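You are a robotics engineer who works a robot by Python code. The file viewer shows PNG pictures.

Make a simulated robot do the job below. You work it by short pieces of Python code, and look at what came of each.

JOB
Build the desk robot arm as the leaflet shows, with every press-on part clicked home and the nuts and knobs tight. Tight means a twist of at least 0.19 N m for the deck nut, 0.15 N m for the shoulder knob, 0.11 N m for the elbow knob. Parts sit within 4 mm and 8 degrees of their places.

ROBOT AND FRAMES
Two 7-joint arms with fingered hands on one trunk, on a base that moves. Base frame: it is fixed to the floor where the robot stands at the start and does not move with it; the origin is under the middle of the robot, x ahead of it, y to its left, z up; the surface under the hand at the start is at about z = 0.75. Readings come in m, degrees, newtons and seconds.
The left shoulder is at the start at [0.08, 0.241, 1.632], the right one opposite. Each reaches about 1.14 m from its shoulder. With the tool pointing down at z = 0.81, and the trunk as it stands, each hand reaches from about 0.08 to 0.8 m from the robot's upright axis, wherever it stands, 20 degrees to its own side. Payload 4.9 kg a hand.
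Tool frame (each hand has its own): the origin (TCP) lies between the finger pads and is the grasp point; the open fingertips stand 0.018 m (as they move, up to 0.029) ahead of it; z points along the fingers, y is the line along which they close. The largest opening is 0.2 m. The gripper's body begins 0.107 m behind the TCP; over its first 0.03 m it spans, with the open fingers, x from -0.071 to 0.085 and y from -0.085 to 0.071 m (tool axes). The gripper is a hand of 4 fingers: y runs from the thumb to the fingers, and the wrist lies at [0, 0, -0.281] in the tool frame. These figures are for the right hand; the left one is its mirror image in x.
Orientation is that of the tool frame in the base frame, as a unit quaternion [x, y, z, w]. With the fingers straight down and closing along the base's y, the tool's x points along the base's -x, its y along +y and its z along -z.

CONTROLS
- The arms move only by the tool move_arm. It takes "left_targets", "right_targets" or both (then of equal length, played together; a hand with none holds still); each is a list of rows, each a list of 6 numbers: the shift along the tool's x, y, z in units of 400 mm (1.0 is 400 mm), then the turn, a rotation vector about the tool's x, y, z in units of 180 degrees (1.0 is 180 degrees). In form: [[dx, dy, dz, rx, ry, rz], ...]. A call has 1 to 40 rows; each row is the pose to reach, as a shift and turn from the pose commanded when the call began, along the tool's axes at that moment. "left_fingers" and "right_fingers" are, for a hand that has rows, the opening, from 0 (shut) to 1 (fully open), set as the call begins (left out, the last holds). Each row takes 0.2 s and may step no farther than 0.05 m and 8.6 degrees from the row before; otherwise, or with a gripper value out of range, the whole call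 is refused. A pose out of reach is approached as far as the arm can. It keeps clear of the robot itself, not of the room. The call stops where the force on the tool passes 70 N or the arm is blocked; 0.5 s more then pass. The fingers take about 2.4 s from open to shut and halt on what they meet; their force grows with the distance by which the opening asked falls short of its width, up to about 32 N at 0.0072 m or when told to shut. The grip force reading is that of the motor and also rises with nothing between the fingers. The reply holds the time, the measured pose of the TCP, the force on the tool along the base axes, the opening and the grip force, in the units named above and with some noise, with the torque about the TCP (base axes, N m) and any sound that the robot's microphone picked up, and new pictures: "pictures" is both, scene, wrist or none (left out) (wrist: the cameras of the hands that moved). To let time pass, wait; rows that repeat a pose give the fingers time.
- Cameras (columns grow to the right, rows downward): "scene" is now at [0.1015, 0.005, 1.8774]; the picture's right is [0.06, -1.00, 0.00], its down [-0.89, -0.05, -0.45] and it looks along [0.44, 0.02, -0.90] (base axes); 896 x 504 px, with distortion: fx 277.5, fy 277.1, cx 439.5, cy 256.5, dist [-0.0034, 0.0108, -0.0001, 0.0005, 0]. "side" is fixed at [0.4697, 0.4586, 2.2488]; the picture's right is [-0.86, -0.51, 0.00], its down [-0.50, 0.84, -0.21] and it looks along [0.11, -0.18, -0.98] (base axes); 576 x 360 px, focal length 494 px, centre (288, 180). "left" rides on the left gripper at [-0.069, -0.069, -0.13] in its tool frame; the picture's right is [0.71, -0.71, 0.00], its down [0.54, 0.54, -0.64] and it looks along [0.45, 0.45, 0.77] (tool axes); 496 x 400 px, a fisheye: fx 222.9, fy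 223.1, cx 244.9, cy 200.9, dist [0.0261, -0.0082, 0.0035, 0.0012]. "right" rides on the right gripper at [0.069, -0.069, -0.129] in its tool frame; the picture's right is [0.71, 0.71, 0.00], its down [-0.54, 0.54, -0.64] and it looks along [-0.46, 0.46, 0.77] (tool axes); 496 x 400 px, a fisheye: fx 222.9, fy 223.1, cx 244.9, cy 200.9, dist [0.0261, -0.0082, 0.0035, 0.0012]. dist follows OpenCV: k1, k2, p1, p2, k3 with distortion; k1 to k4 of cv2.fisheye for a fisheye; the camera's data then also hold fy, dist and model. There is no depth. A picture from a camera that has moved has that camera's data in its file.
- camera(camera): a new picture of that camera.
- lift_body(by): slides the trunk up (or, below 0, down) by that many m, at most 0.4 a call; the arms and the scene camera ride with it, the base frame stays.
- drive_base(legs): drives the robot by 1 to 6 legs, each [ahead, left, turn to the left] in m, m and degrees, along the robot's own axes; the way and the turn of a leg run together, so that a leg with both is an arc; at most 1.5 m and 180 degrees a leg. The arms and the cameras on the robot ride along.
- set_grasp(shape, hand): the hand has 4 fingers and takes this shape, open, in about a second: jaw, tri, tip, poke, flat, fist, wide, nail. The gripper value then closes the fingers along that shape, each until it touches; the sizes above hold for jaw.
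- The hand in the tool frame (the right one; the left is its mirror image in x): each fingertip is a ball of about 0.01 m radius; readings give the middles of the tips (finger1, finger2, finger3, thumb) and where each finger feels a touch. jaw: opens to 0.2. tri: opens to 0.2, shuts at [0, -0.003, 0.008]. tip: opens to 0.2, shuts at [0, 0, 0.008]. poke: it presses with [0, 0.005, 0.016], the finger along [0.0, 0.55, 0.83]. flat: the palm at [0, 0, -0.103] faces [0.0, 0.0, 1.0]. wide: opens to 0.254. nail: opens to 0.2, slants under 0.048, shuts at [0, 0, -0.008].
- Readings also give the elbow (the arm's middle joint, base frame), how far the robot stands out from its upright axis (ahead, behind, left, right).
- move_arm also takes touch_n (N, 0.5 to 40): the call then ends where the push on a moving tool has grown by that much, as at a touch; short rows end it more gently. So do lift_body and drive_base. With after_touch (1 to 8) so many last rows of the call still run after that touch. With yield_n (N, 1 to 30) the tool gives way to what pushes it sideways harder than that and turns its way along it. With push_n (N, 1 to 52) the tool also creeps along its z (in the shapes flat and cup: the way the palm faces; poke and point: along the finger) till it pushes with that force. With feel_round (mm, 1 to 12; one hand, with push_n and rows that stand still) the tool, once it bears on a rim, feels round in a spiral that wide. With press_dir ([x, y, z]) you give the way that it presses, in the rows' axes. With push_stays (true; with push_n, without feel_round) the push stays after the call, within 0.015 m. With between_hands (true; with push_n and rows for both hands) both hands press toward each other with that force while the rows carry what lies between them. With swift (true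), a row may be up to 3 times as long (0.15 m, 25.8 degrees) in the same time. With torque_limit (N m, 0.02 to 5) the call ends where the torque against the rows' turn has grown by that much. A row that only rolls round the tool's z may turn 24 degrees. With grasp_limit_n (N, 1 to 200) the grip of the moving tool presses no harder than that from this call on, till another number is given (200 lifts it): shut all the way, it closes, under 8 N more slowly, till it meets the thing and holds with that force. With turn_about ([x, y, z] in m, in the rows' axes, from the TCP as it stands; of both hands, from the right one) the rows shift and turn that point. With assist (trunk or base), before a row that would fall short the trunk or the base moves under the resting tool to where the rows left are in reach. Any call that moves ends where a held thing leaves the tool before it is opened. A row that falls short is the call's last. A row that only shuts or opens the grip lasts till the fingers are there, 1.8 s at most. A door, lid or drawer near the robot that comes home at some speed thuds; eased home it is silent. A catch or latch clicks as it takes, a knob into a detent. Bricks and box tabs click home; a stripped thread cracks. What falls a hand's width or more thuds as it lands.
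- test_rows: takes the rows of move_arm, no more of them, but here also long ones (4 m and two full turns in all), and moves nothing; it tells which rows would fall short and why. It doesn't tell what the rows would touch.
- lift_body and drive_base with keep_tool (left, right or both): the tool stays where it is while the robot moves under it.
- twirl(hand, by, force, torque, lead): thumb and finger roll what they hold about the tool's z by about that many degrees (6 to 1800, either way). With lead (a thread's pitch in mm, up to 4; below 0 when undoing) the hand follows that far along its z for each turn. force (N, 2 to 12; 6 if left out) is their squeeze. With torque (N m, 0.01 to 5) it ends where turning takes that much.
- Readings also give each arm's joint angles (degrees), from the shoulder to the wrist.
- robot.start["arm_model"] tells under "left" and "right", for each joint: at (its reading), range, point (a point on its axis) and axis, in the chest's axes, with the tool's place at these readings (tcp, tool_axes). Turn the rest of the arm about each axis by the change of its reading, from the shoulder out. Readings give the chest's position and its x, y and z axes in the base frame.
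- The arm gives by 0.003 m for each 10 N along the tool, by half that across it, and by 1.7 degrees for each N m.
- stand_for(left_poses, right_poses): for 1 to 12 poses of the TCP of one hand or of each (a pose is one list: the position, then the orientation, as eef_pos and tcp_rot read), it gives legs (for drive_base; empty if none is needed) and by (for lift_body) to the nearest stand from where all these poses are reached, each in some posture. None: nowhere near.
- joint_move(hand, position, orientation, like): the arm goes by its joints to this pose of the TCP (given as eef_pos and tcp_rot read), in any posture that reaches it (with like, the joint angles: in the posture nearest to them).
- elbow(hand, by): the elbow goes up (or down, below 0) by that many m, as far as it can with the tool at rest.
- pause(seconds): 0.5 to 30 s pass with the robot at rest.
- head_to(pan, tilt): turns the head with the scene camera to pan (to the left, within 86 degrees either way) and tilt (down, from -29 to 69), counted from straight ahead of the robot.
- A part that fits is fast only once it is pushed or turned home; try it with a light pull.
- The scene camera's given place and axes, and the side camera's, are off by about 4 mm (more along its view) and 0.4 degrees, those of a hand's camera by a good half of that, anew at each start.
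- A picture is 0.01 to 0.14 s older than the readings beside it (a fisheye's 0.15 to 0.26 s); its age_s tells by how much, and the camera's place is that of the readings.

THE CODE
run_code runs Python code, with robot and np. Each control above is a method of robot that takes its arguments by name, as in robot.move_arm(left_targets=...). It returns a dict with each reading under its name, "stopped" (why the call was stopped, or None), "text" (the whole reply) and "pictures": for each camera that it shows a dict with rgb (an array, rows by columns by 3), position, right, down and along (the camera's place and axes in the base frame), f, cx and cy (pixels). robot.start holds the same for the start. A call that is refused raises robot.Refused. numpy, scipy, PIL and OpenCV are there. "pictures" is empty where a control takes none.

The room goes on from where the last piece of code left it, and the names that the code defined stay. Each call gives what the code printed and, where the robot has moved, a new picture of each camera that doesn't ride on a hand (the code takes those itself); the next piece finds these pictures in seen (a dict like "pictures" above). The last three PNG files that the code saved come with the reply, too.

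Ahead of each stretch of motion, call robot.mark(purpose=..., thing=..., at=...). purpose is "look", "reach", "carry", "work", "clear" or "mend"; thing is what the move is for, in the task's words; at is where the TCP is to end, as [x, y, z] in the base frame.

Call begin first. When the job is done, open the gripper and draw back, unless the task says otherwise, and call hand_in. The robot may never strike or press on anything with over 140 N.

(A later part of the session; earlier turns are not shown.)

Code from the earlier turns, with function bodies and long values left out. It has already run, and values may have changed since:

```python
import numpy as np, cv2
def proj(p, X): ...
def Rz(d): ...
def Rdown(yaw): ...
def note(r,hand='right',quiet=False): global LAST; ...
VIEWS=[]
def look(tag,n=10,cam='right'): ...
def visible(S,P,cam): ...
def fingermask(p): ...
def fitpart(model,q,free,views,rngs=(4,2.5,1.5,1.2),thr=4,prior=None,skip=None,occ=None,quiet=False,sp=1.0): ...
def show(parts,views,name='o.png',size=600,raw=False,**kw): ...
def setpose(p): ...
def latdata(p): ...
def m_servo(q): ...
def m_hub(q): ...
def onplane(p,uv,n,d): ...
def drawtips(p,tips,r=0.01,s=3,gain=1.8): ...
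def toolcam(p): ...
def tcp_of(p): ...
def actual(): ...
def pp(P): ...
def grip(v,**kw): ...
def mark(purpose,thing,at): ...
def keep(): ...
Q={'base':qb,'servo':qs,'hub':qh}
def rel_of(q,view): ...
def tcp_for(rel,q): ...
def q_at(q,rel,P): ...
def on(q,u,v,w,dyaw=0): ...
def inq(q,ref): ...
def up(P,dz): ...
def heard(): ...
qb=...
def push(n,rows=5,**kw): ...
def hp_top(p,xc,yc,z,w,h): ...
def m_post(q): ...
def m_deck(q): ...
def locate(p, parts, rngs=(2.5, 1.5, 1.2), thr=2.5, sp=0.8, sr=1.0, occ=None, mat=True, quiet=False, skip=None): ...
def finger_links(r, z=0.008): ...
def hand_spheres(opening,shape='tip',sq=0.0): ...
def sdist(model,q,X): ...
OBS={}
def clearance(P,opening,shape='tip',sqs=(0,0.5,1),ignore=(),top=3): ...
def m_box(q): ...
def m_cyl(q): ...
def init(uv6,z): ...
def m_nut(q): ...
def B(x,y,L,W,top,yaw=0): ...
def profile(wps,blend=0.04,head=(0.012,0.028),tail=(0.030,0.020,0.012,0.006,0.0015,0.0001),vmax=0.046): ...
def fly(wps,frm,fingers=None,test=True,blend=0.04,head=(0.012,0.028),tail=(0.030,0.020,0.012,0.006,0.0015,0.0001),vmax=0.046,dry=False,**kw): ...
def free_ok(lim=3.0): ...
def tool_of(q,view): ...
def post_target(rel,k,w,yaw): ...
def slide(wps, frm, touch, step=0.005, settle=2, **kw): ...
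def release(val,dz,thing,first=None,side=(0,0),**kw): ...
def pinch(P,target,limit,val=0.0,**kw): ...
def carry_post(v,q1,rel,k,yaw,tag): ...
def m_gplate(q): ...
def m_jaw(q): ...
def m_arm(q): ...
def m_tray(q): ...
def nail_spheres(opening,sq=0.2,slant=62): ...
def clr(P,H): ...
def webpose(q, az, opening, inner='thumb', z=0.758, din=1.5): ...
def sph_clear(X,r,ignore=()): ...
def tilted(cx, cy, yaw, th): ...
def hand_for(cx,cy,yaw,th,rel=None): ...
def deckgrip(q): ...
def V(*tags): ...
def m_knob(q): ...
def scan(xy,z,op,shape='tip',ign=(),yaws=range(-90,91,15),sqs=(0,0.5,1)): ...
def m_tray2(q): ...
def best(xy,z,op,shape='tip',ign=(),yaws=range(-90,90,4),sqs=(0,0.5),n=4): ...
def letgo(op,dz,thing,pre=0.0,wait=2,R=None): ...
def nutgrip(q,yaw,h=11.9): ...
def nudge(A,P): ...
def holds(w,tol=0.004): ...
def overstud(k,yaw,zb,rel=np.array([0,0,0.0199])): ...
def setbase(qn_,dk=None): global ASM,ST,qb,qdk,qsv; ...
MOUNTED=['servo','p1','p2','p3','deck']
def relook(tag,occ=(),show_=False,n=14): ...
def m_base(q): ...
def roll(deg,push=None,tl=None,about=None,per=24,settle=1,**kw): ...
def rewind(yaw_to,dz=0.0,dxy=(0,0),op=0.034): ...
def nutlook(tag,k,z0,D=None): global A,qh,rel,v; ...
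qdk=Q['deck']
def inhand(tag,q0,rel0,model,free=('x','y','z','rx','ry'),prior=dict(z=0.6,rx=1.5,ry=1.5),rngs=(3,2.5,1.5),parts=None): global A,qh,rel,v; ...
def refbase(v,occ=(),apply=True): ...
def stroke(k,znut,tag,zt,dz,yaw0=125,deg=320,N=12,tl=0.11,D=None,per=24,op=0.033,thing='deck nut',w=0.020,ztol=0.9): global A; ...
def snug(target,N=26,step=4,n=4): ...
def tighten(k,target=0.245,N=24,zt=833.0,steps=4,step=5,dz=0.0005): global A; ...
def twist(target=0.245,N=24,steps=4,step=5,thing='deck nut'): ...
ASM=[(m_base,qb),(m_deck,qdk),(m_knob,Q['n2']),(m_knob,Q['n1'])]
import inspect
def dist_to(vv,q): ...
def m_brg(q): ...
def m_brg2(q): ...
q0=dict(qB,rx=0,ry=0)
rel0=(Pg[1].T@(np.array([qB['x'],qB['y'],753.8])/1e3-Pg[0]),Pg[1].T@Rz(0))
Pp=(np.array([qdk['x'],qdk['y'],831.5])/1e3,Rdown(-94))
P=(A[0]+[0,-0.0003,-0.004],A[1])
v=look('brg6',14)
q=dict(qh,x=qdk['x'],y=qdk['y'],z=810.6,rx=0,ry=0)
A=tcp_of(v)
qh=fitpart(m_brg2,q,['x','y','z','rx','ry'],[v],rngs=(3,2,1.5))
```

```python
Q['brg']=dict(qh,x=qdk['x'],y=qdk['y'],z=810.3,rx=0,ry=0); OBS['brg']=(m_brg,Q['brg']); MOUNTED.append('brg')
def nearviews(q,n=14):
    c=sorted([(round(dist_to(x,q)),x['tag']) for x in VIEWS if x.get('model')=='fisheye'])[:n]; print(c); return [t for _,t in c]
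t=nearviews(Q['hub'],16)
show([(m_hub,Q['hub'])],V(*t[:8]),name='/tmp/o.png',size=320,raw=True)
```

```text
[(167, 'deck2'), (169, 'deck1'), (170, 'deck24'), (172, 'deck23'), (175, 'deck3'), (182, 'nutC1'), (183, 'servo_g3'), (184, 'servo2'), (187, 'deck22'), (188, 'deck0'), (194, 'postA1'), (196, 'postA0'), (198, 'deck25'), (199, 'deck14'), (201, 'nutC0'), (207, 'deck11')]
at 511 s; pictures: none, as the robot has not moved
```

View /tmp/o.png

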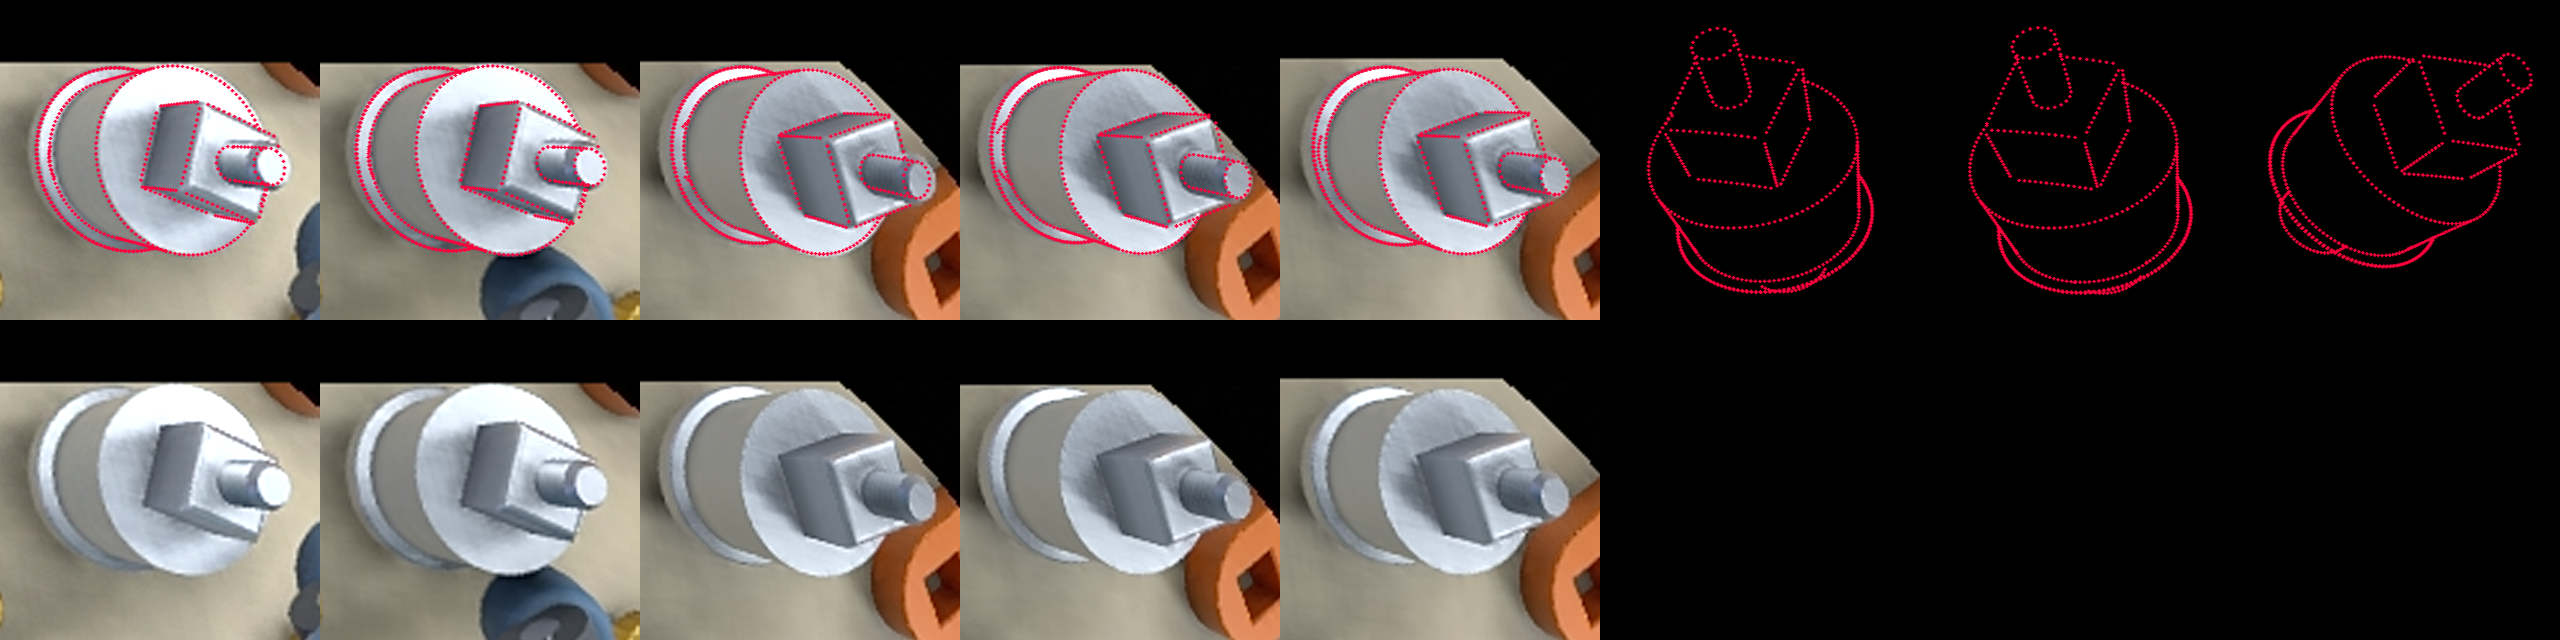

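```python
import types
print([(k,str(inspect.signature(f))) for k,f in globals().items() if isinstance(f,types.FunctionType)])
print(v['fm'].shape if hasattr(v['fm'],'shape') else type(v['fm']), v['fm'].dtype, v['fm'].mean())
```

```text
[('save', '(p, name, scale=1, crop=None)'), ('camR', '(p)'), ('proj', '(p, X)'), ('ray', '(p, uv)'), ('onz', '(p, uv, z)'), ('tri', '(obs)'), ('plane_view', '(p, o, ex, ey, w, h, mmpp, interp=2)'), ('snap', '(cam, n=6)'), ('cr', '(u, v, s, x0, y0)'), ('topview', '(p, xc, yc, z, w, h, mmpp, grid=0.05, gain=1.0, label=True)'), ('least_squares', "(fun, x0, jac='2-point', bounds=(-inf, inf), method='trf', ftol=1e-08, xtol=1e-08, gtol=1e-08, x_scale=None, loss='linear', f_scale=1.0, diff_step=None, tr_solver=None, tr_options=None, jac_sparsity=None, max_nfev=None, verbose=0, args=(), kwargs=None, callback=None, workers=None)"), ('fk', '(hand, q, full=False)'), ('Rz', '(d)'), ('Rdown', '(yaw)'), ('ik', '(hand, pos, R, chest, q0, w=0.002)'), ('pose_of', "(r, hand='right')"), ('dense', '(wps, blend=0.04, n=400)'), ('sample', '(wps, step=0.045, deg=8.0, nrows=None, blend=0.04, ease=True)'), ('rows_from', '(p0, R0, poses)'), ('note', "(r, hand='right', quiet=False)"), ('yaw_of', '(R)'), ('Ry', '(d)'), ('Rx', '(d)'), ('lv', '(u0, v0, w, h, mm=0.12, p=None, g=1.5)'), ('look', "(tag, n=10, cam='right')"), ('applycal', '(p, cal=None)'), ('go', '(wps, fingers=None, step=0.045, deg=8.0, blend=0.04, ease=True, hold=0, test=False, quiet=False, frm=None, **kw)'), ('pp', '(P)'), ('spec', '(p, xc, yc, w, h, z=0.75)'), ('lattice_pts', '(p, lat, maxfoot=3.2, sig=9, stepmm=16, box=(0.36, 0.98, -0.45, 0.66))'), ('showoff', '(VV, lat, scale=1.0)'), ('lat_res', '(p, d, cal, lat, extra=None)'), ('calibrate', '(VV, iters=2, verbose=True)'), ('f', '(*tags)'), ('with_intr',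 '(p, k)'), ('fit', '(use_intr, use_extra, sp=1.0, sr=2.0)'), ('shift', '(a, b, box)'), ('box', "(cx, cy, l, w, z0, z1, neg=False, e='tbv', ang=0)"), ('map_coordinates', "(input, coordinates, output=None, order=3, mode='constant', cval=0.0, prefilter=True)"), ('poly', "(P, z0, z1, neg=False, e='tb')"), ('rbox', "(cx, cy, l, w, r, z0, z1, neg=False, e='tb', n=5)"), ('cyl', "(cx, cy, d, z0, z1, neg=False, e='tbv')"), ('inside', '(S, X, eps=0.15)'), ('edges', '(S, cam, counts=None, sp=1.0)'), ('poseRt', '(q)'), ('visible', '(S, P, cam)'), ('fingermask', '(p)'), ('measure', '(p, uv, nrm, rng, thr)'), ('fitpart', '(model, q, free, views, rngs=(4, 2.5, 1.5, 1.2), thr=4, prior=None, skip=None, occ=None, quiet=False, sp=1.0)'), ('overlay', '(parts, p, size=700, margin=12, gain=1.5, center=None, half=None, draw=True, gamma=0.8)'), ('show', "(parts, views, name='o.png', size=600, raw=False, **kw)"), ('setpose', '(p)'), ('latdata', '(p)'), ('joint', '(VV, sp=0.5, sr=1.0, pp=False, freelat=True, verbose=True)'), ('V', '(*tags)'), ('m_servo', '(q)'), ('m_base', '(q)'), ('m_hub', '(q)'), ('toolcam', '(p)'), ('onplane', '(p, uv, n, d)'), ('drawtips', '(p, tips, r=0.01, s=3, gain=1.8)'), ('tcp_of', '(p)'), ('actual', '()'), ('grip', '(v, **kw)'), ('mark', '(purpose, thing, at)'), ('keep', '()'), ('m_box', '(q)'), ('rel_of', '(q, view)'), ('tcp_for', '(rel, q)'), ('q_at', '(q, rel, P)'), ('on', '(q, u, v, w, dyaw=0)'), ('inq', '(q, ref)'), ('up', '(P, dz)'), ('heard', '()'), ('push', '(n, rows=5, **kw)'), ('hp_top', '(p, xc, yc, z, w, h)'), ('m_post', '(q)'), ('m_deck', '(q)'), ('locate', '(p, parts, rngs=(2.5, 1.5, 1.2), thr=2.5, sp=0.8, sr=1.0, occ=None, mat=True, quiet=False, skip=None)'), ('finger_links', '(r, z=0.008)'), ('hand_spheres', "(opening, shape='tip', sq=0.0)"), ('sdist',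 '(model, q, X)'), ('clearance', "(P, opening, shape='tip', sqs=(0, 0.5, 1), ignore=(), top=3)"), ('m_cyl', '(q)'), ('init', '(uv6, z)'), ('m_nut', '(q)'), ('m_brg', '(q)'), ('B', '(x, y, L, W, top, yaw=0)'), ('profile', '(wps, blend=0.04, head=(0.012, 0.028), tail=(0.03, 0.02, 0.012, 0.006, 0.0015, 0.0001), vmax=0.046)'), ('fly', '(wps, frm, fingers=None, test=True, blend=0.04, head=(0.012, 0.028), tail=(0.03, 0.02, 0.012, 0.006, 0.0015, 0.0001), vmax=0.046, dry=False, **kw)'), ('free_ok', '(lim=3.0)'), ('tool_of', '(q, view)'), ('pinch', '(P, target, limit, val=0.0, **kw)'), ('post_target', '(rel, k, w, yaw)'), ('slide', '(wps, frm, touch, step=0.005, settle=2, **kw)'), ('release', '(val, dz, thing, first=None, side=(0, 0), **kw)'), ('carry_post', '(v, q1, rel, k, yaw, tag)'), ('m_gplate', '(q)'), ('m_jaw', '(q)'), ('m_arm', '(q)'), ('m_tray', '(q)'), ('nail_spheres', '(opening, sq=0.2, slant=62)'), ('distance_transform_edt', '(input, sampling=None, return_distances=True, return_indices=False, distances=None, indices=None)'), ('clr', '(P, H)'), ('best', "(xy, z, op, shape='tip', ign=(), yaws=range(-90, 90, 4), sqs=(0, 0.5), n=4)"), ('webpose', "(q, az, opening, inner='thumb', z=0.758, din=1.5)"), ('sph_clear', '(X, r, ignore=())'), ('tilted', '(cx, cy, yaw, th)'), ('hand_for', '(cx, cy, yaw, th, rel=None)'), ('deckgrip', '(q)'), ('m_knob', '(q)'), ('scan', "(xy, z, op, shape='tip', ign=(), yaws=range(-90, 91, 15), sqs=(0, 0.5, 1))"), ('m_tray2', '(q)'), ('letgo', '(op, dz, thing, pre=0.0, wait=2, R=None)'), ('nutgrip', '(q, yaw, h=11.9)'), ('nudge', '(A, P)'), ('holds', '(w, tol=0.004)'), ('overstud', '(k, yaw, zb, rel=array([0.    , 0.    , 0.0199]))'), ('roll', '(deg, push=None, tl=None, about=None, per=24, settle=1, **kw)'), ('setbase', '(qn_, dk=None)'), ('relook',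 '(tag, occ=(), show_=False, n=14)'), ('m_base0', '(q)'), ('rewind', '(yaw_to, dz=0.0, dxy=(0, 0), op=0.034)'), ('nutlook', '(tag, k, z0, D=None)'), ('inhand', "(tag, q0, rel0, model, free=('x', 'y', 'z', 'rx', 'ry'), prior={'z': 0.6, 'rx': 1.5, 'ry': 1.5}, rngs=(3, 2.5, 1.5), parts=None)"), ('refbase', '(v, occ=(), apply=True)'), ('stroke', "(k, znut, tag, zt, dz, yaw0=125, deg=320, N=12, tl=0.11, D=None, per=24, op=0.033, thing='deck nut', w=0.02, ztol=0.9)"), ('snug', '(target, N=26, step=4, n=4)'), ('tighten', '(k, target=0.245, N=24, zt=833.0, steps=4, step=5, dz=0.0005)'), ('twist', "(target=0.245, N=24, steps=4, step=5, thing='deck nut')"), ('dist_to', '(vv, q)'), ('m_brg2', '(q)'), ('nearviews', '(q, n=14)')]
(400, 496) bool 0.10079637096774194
at 511 s; pictures: none, as the robot has not moved
```

```python
def goodviews(q,h=20,rad=25,n=8,maxd=330,spread=25):
    X=np.array([[q['x']+a*rad,q['y']+b*rad,q['z']+c*h] for a,b in ((1,0),(-1,0),(0,1),(0,-1),(0,0)) for c in (0,1)])/1e3
    out=[]
    for x in VIEWS:
        if x.get('model')!='fisheye' or dist_to(x,q)>maxd or 'extra' not in x: continue
        uv=proj(x,X)
        if (uv[:,0]<3).any() or (uv[:,0]>492).any() or (uv[:,1]<3).any() or (uv[:,1]>396).any() or (np.hypot(uv[:,0]-245,uv[:,1]-201)>245).any(): continue
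        fm=x['fm'] if 'fm' in x else fingermask(x)
        ii=np.round(uv).astype(int)
        if fm[ii[:,1],ii[:,0]].mean()>0.05: continue
        body=(ii[:,1]>282)&(ii[:,0]>55)&(ii[:,0]<430)
        if body.any(): continue
        out.append((dist_to(x,q),x))
    out.sort(key=lambda t:t[0]); sel=[]
    for d,x in out:
        if all(np.linalg.norm(np.array(x['position'])-np.array(y['position']))*1e3>spread for y in sel): sel.append(x)
    sel=sel[:n]; print([(x['tag'],round(dist_to(x,q))) for x in sel]); return sel
vs=goodviews(Q['hub'],h=70,rad=18)
qH=dict(Q['hub'],z=753.8,h0=20,h1=4.2,d0=23,d1=41.5)
qH=fitpart(m_hub,qH,['x','y','yaw','h0','h1','d1','d2','h2','sq','h3','h4'],vs,rngs=(2.5,2,1.5,1.2))
show([(m_hub,qH)],vs[:6],name='/tmp/o.png',size=400,raw=True)
```

```text
[('deck0', 188), ('postA1', 194), ('deck14', 199), ('deck10', 215), ('servo1', 247), ('deck18', 262), ('deck21', 271), ('servo0s', 276)]
x=634.26(0.01) y=-57.83(0.01) yaw=2.84(0.19) h0=17.53(0.05) h1=7.06(0.06) d1=41.30(0.04) d2=35.81(0.02) h2=25.40(0.05) sq=15.88(0.03) h3=14.57(0.05) h4=11.66(0.06) | n [480, 441, 518, 514, 503, 367, 426, 505] mad px 0.20
at 511 s; pictures: none, as the robot has not moved
```

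View /tmp/o.png

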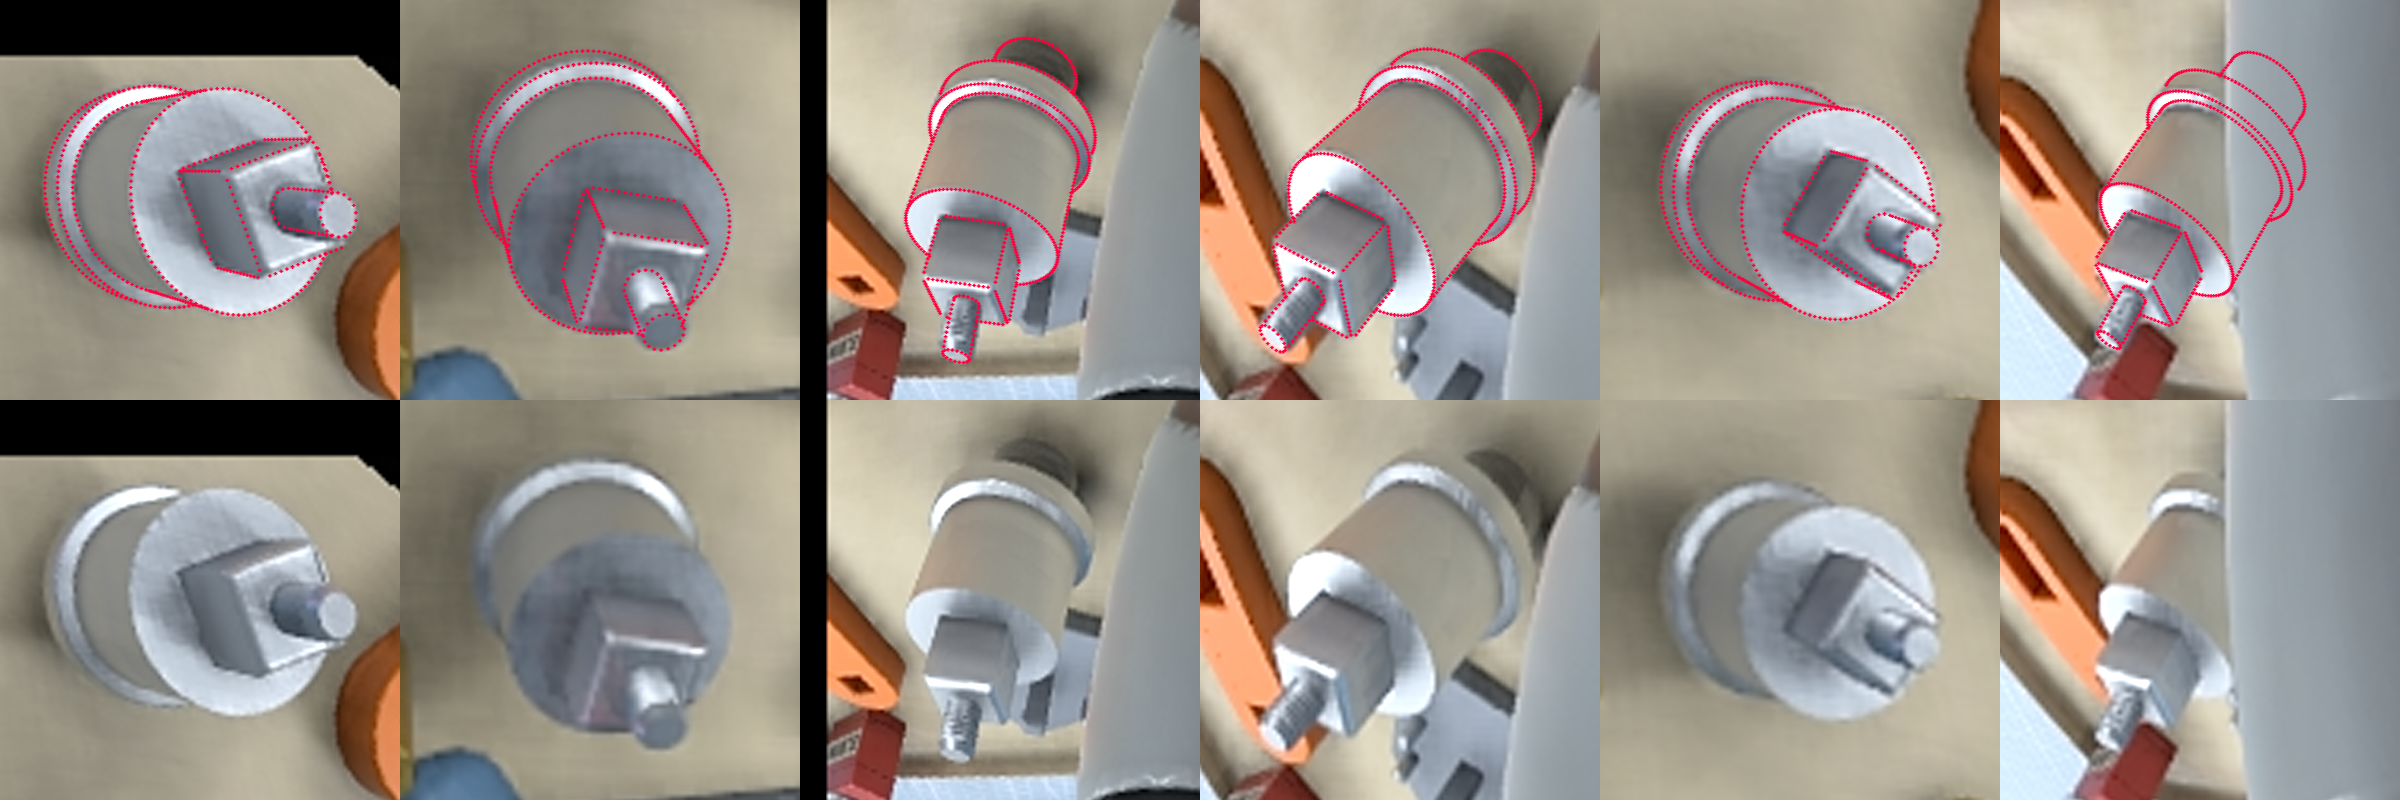

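```python
Q['hub']=qH; OBS['hub']=(m_hub,qH); ASM=[(m_base,qb),(m_deck,qdk)]+[(m_knob,Q[k]) for k in ('n1','n2','n3')]
Pg=(np.array([qH['x'],qH['y'],753.8+38+8])/1e3,Rdown(-88))
print(clearance(Pg,0.056,'jaw',(0,),('hub',)))
mark('reach','hub',Pg[0])
r=robot.set_grasp(shape='jaw',hand='right'); note(r)
A=actual(); H=up(Pg,0.030)
r=fly([(A[0]+[0,-0.05,0.025],A[1]),up(Pg,0.075),H],A,fingers=0.058/0.2,blend=0.03)
v=look('hub0',12); locate(v,[]); A=tcp_of(v); pp(A)
qH=fitpart(m_hub,qH,['x','y','yaw'],[v],rngs=(3,2,1.5))
show([(m_hub,qH)],[v],name='/tmp/o.png',size=600,raw=True)
```

```text
[('gplate', (24.2, 3)), ('long', (30.7, 4)), ('short', (55.7, 4))]
t 512.2 stop: None pos [0.5841 0.4427 0.8542] yaw -94.30 tilt 0.26 F [-1.2, 0.1, 0.1] M [0.04, 0.02, 0.01] open 0.1896 grip 0.1
t 516.4 stop: None pos [ 0.6337 -0.0581  0.8316] yaw -87.89 tilt 0.41 F [-0.3, 0.9, -0.2] M [0.02, 0.02, 0.0] open 0.0579 grip 0.1
    right joints allow a turn about the tool's z of : [180.0, -220.0]
locate hub0 [ 1.3   0.32 -0.61  1.18 -0.73  1.17] sd [0.17 0.14 0.08 0.4  0.3  0.2 ] n [] 435
pos [635.1877 -58.699  830.7648] yaw -87.92 z axis deg [ 0.0915 -0.3945]
x=634.26(0.04) y=-58.19(0.03) yaw=2.21(0.84) | n [443] mad px 0.16
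at 516 s; pictures: scene, side, o.png
```

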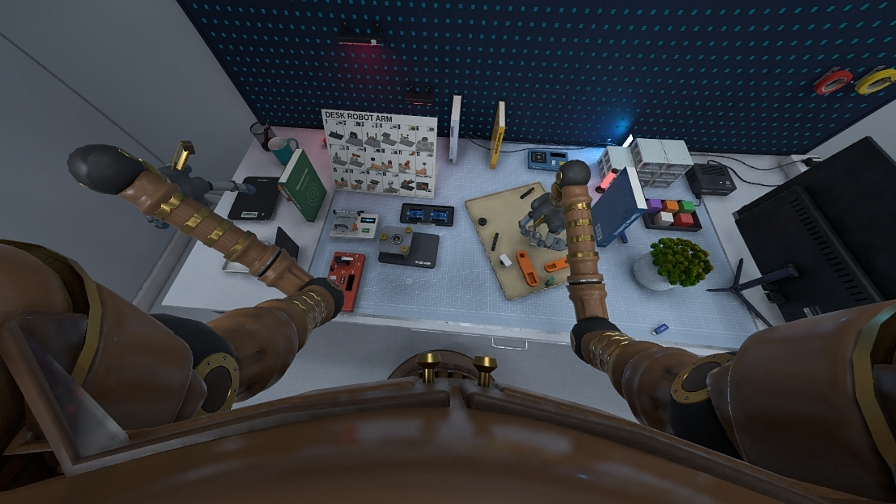

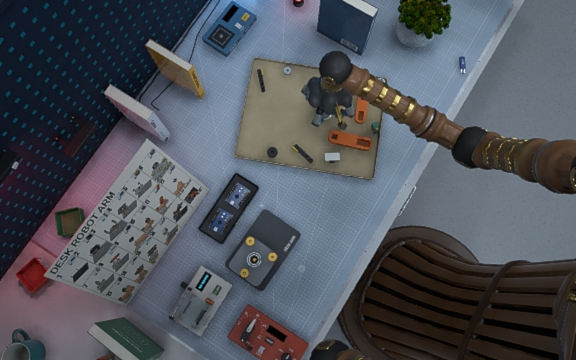

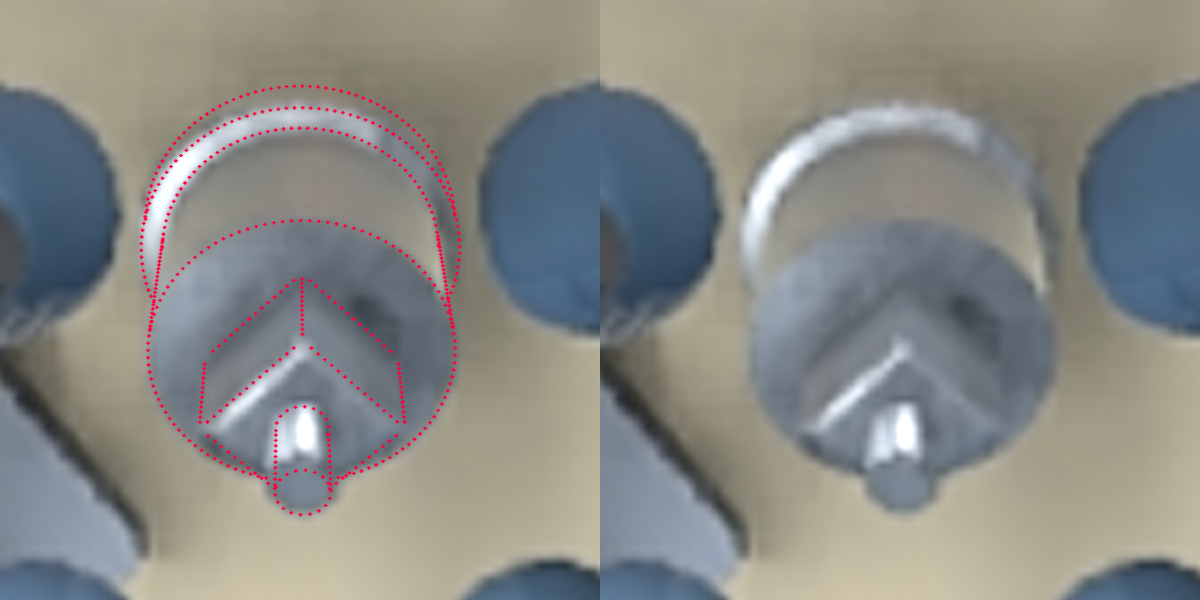

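```python
qH['yaw']=2.8
Pg=(np.array([qH['x'],qH['y'],753.8+38+8])/1e3,Rdown(-88))
r=fly([up(Pg,0.015),Pg],A,fingers=0.050/0.2,head=(0.004,0.009),tail=(0.006,0.002,0.0001),vmax=0.012,blend=0.003)
v=look('hub1',12); locate(v,[(m_hub,qH)]); A=tcp_of(v); pp(A); d=(Pg[0]-A[0])*1e3; print(d)
if np.hypot(*d[:2])>1.2: A=nudge(A,Pg)
r=grip(0.0,grasp_limit_n=14); holds(0.033,0.005)
```

```text
t 518.0 stop: None pos [ 0.634  -0.0573  0.8012] yaw -87.89 tilt 0.11 F [-0.1, 0.5, -0.1] M [-0.01, 0.04, 0.01] open 0.0508 grip 0.2
    right joints allow a turn about the tool's z of : [180.0, -220.0]
locate hub1 [ 1.43  0.03  1.03  0.66  1.28 -0.12] sd [0.1  0.1  0.1  0.47 0.21 0.31] n [381] 262
pos [633.9074 -57.602  800.9842] yaw -87.88 z axis deg [0.022  0.0632]
[ 0.3487 -0.5846 -1.1842]
t 519.3 stop: None pos [ 0.6339 -0.0573  0.8009] yaw -87.89 tilt 0.11 F [-0.5, 0.0, 0.4] M [-0.02, -0.01, 0.0] open 0.0328 grip 14.0
    left_mean force : [0.13, 0.06, -0.03]
    right_mean force : [0.63, -0.13, 0.36]
    right_touch : [[0.0185, -0.0003, 0.0077], [0.0011, 0.0189, 0.0076], [-0.0189, 0.0013, 0.0085], [-0.0007, -0.0179, 0.0085]]
    right joints allow a turn about the tool's z of : [180.0, -220.0]
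   tips [[0.0269, -0.0003, 0.0077], [0.0003, 0.0259, 0.0081], [-0.0252, -0.0002, 0.0077], [0.0006, -0.0251, 0.008]]
at 519 s; pictures: scene, side
```

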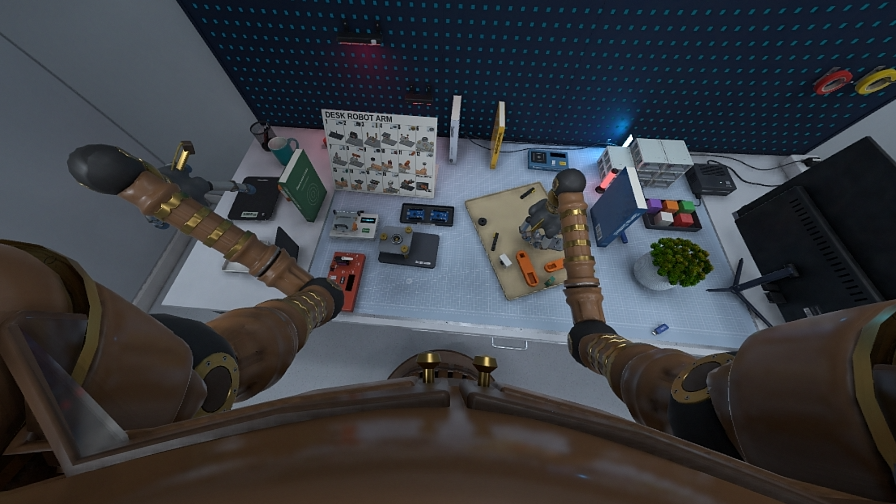

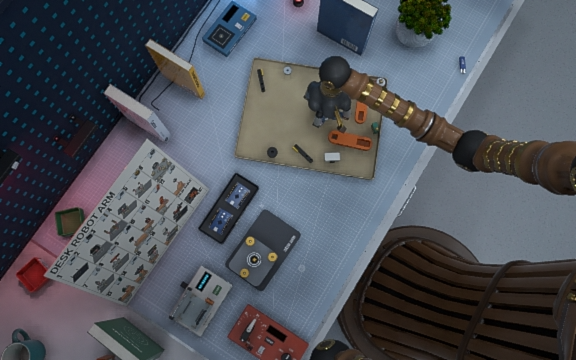

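```python
q0=dict(qH,rx=0,ry=0); rel0=(A[1].T@(np.array([qH['x'],qH['y'],753.8])/1e3-A[0]),A[1].T@Rz(qH['yaw']))
print(rel0[0]*1e3)
tq=dict(q0,x=qdk['x'],y=qdk['y'],z=831,yaw=qb['yaw']-90)
Pp=tcp_for(rel0,tq); pp(Pp)
mark('carry','hub',up(Pp,-0.0245)[0])
A=actual()
r=fly([up(A,0.06),(np.array([0.61,0.15,0.915]),Rdown(-91)),up(Pp,0.030),Pp],A,head=(0.004,0.012,0.025),blend=0.025)
inhand('hub2',q0,rel0,m_hub,free=('x','y','z','rx','ry','yaw'),prior=dict(z=0.8,rx=1,ry=1,yaw=1),parts=ASM+[(m_brg2,Q['brg'])])
print(inq(qh,qdk))
show([(m_hub,qh),(m_brg2,Q['brg'])],[v],name='/tmp/o.png',size=700,raw=True)
```

```text
[-0.6485  0.3068 47.1837]
pos [585.3176 442.7747 878.1842] yaw -94.82 z axis deg [0.0294 0.0601]
t 523.4 stop: None pos [0.588  0.4423 0.8824] yaw -94.62 tilt 0.26 F [0.6, 0.0, -1.4] M [0.0, -0.03, 0.01] open 0.0329 grip 13.9
    right_touch : [[0.0182, -0.0002, 0.0074], [0.0011, 0.0194, 0.0079], [-0.0177, 0.0004, 0.0066], [0.0001, -0.0167, 0.0072]]
    right joints allow a turn about the tool's z of : [120.0, -260.0]
locate hub2 [ 2.72 -0.08  0.94  1.18  0.07 -0.17] sd [0.11 0.1  0.09 0.46 0.27 0.22] n [693, 484, 151, 79, 145] 488
pos [588.8072 442.5276 881.6314] yaw -94.73 z axis deg [-0.15    0.2646]
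x=588.27(0.24) y=443.12(0.20) z=834.91(0.39) rx=1.68(0.27) ry=1.03(0.21) yaw=-3.45(0.46) | n [191] mad px 0.24
in hand mm [ 0.3429 -0.4485 46.722 ] axis [-1.3332  0.996 ] yaw rel 91.29
[  1.1602  -2.5962  28.2824 -89.3095]
at 523 s; pictures: scene, side, o.png
```

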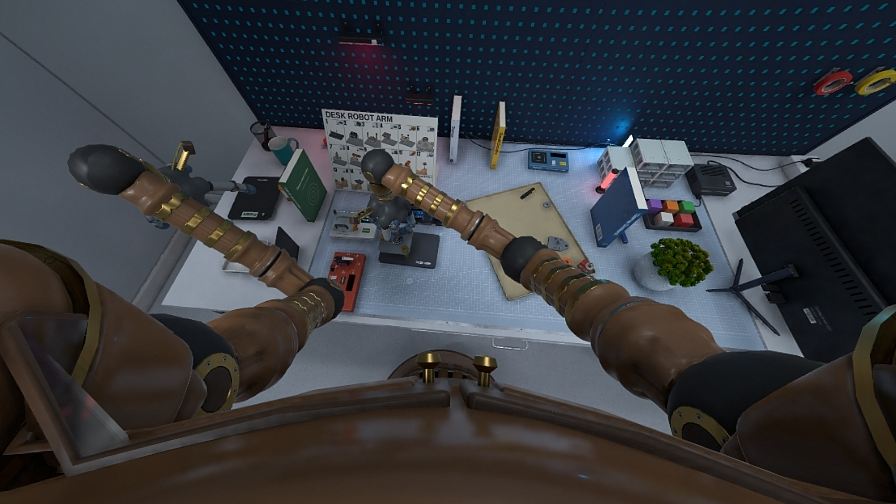

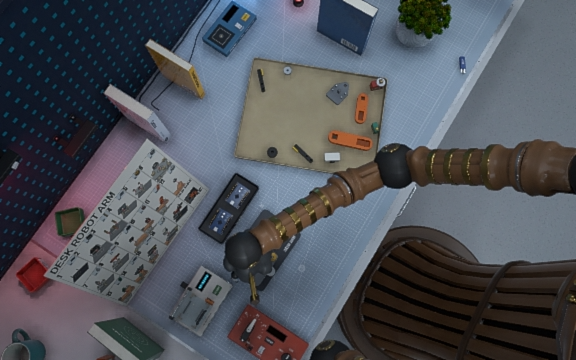

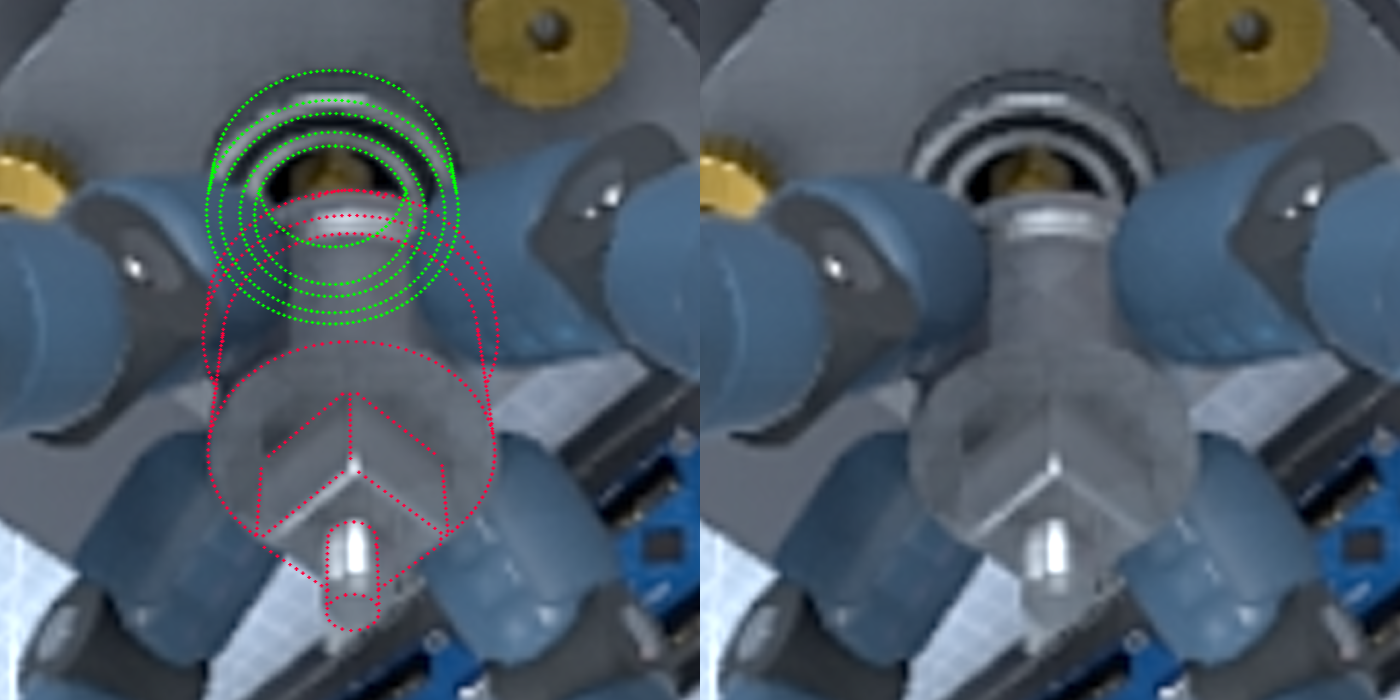

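```python
relh=(np.array([0,-0.0001,0.0470]),rel0[1])
T=lambda z: tcp_for(relh,dict(tq,z=z))
r=slide([T(827.5),T(804.5)],A,4.0,step=0.004)
inhand('hub3',q0,relh,m_hub,free=('x','y','z','rx','ry','yaw'),prior=dict(z=0.8,rx=1,ry=1,yaw=1),parts=ASM)
print(inq(qh,qdk))
```

```text
t 526.2 stop: stopped in row 10 (right hand): the force on the tool changed by as much as was asked; the commanded pose now lies on the row's line, as far along as the tool got pos [0.5851 0.4436 0.8517] yaw -94.62 tilt 0.26 F [0.1, 0.4, 0.1] M [-0.05, -0.02, 0.03] open 0.0333 grip 13.7
    right_touch : [[0.0187, 0.0007, 0.0078], [0.0009, 0.0191, 0.0084], [-0.0176, 0.0012, 0.0063], [0.0003, -0.0168, 0.0071]]
    right joints allow a turn about the tool's z of : [120.0, -260.0]
    stopped in row 10 (right hand) : the force on the tool changed by as much as was asked; the commanded pose now lies on the row's line, as far along as the tool got
locate hub3 [1.39 0.31 0.1  1.9  0.88 0.33] sd [0.11 0.1  0.09 0.5  0.26 0.22] n [644, 413, 116, 13, 67] 467
pos [585.4497 442.451  851.8908] yaw -94.70 z axis deg [-0.0074  0.3075]
x=584.97(0.24) y=444.44(0.24) z=805.18(0.33) rx=2.42(0.24) ry=0.96(0.26) yaw=-3.99(0.51) | n [186] mad px 0.26
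in hand mm [ 1.6948 -0.6129 46.7193] axis [-2.0302  1.1216] yaw rel 90.71
[  2.238    0.7849  -1.4487 -89.8548]
at 526 s; pictures: scene, side
```

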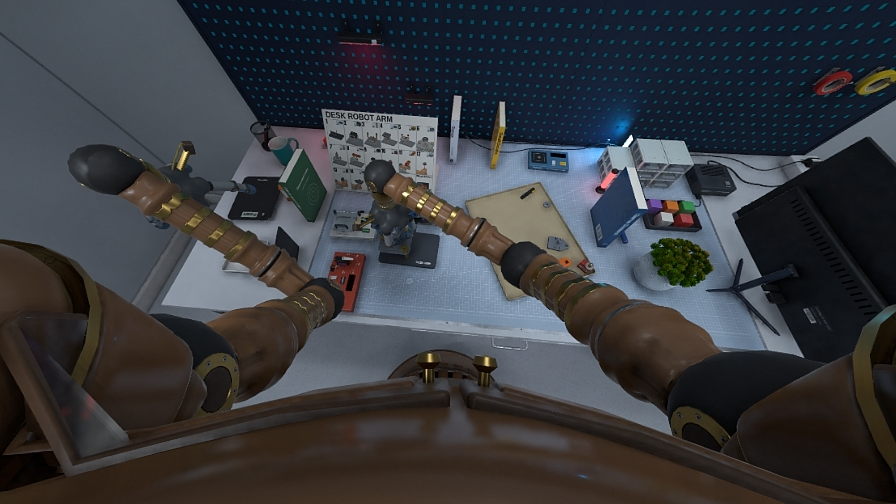

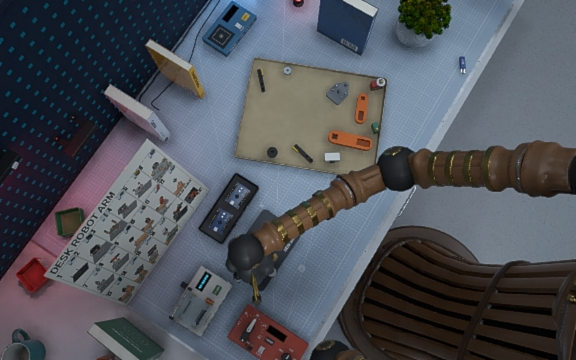

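```python
mark('work','hub',A[0])
r=robot.move_arm(right_targets=[[0.]*6]*6,push_n=20,grasp_limit_n=22); note(r); print(r['text'][-600:])
v=look('hub4',14); locate(v,ASM,occ=[(m_hub,qh)]); A=tcp_of(v); pp(A)
q=fitpart(m_hub,dict(tq,z=805),['z'],[v],rngs=(3,2,1.5))
show([(m_hub,q),(m_brg2,Q['brg'])],[v],name='/tmp/o.png',size=700,raw=True)
```

```text
t 527.6 stop: None pos [0.5849 0.4426 0.8512] yaw -94.94 tilt 0.36 F [-2.3, -2.5, 17.6] M [-0.04, 0.0, -0.03] open 0.0345 grip 21.9
    left_mean force : [-0.21, -0.07, -0.06]
    right_mean force : [-2.13, -1.98, 15.09]
    right_touch : [[0.019, -0.0007, 0.0059], [0.0006, 0.0186, 0.0064], [-0.0186, 0.0, 0.007], [-0.0007, -0.0178, 0.0072]]
    right joints allow a turn about the tool's z of : [120.0, -260.0]
    heard : snap
0002, -0.0243, 0.007]]
right_touch: [[0.019, -0.0007, 0.0059], [0.0006, 0.0186, 0.0064], [-0.0186, 0.0, 0.007], [-0.0007, -0.0178, 0.0072]]
right_joint angles: [-7.2, 38.9, -56.0, 77.8, 31.9, -99.8, 67.4]
right_elbow: [0.3723, 0.083, 1.0925]
right joints allow a turn about the tool's z of: [120.0, -260.0]
trunk travel left (down, up): [-0.446, 0.394]
robot x, y, heading: [0.0017, 0.2513, 0.2]
stands out: [0.664, 0.3, 0.772, 0.326]
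chest position: [0.0029, 0.2544, 1.4272]
chest axes: [[1.0, 0.0009, -0.0025], [-0.0009, 1.0, -0.0015], [0.0025, 0.0015, 1.0]]
head pan, tilt: [3.2, 63.3]
heard: snap
locate hub4 [1.65 0.61 1.13 1.61 1.52 0.46] sd [0.11 0.1  0.09 0.49 0.26 0.21] n [637, 414, 114, 13, 50] 467
pos [585.4821 442.5776 850.6916] yaw -94.75 z axis deg [0.144  0.3855]
z=805.78(0.07) | n [187] mad px 0.24
at 528 s; pictures: scene, side, o.png
```

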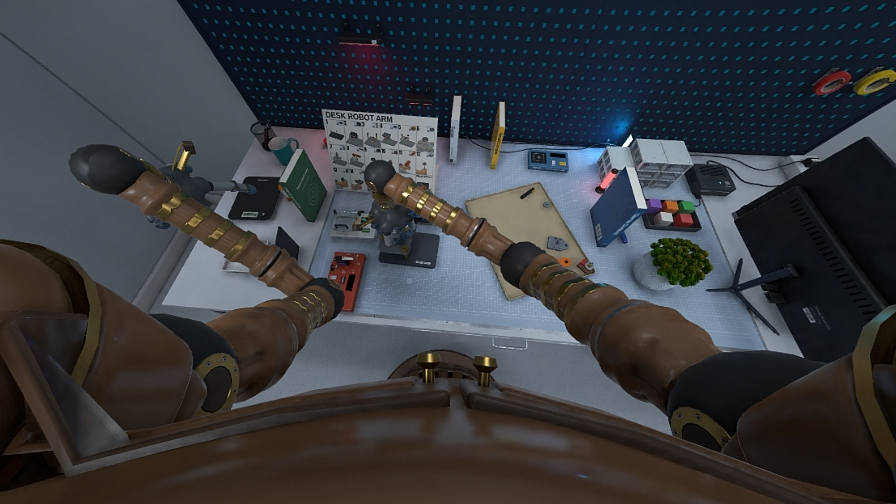

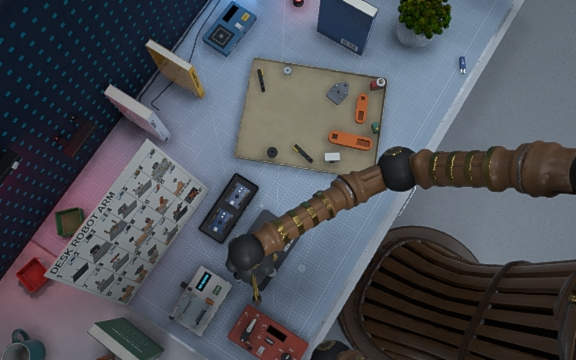

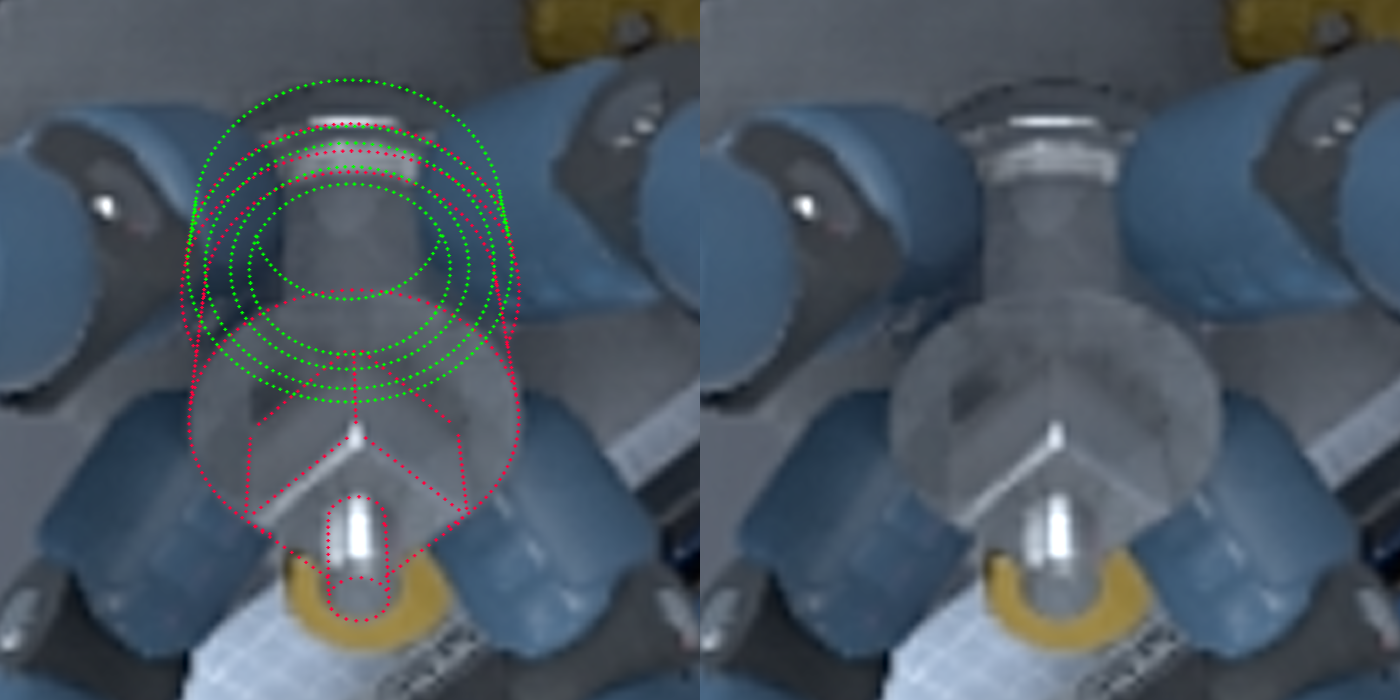

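```python
z0=LAST['right_eef_pos'][2]
r=robot.move_arm(right_targets=[[0,0,-a/400,0,0,0] for a in (4,7.5,8,8)]); note(r); print(r['right_eef_pos'][2]-z0)
```

```text
t 528.5 stop: None pos [0.5852 0.4416 0.8515] yaw -94.94 tilt 0.26 F [2.1, -1.5, 2.2] M [-0.03, -0.04, 0.0] open 0.0344 grip 22.2
    right_touch : [[0.0165, -0.0003, 0.0073], [0.0007, 0.0194, 0.0072], [-0.0178, 0.0015, 0.007], [0.0003, -0.0181, 0.0068]]
    right joints allow a turn about the tool's z of : [120.0, -260.0]
0.000300000000000078
at 529 s; pictures: scene, side
```

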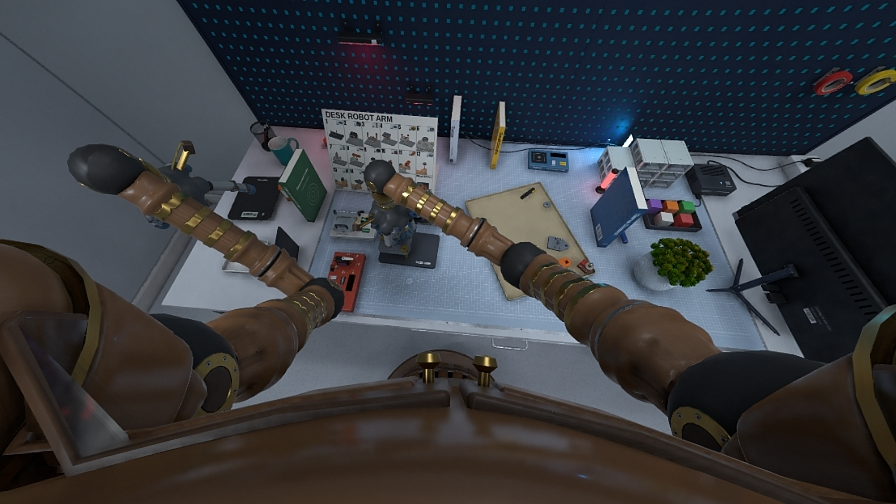

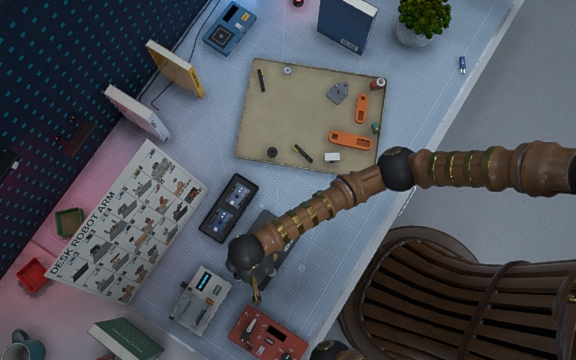

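```python
r=robot.move_arm(right_targets=[[0,0,-a/400,0,0,0] for a in (3,4,4,4)]); note(r); print(r['right_eef_pos'][2]-z0)
v=look('hub5',14); locate(v,ASM,occ=[(m_hub,qh)]); A=tcp_of(v); pp(A)
q=fitpart(m_hub,dict(tq,z=805),['z'],[v],rngs=(3,2,1.5))
```

```text
t 529.4 stop: None pos [0.5853 0.4416 0.8519] yaw -94.94 tilt 0.16 F [1.2, -2.6, -8.0] M [-0.02, -0.05, -0.03] open 0.0338 grip 21.9
    left_mean force : [0.03, -0.36, -0.08]
    right_mean force : [0.9, -1.89, -7.43]
    right_touch : [[0.0182, 0.0005, 0.007], [0.0011, 0.0179, 0.0063], [-0.0183, 0.0002, 0.0063], [0.0003, -0.0177, 0.007]]
    right joints allow a turn about the tool's z of : [120.0, -260.0]
0.0007000000000000339
locate hub5 [0.84 0.49 1.06 2.36 0.51 0.05] sd [0.11 0.1  0.09 0.49 0.26 0.22] n [641, 415, 118, 9, 61] 477
pos [585.3349 442.4291 851.8933] yaw -94.77 z axis deg [-0.0389  0.2494]
z=806.07(0.08) | n [186] mad px 0.27
at 529 s; pictures: scene, side
```

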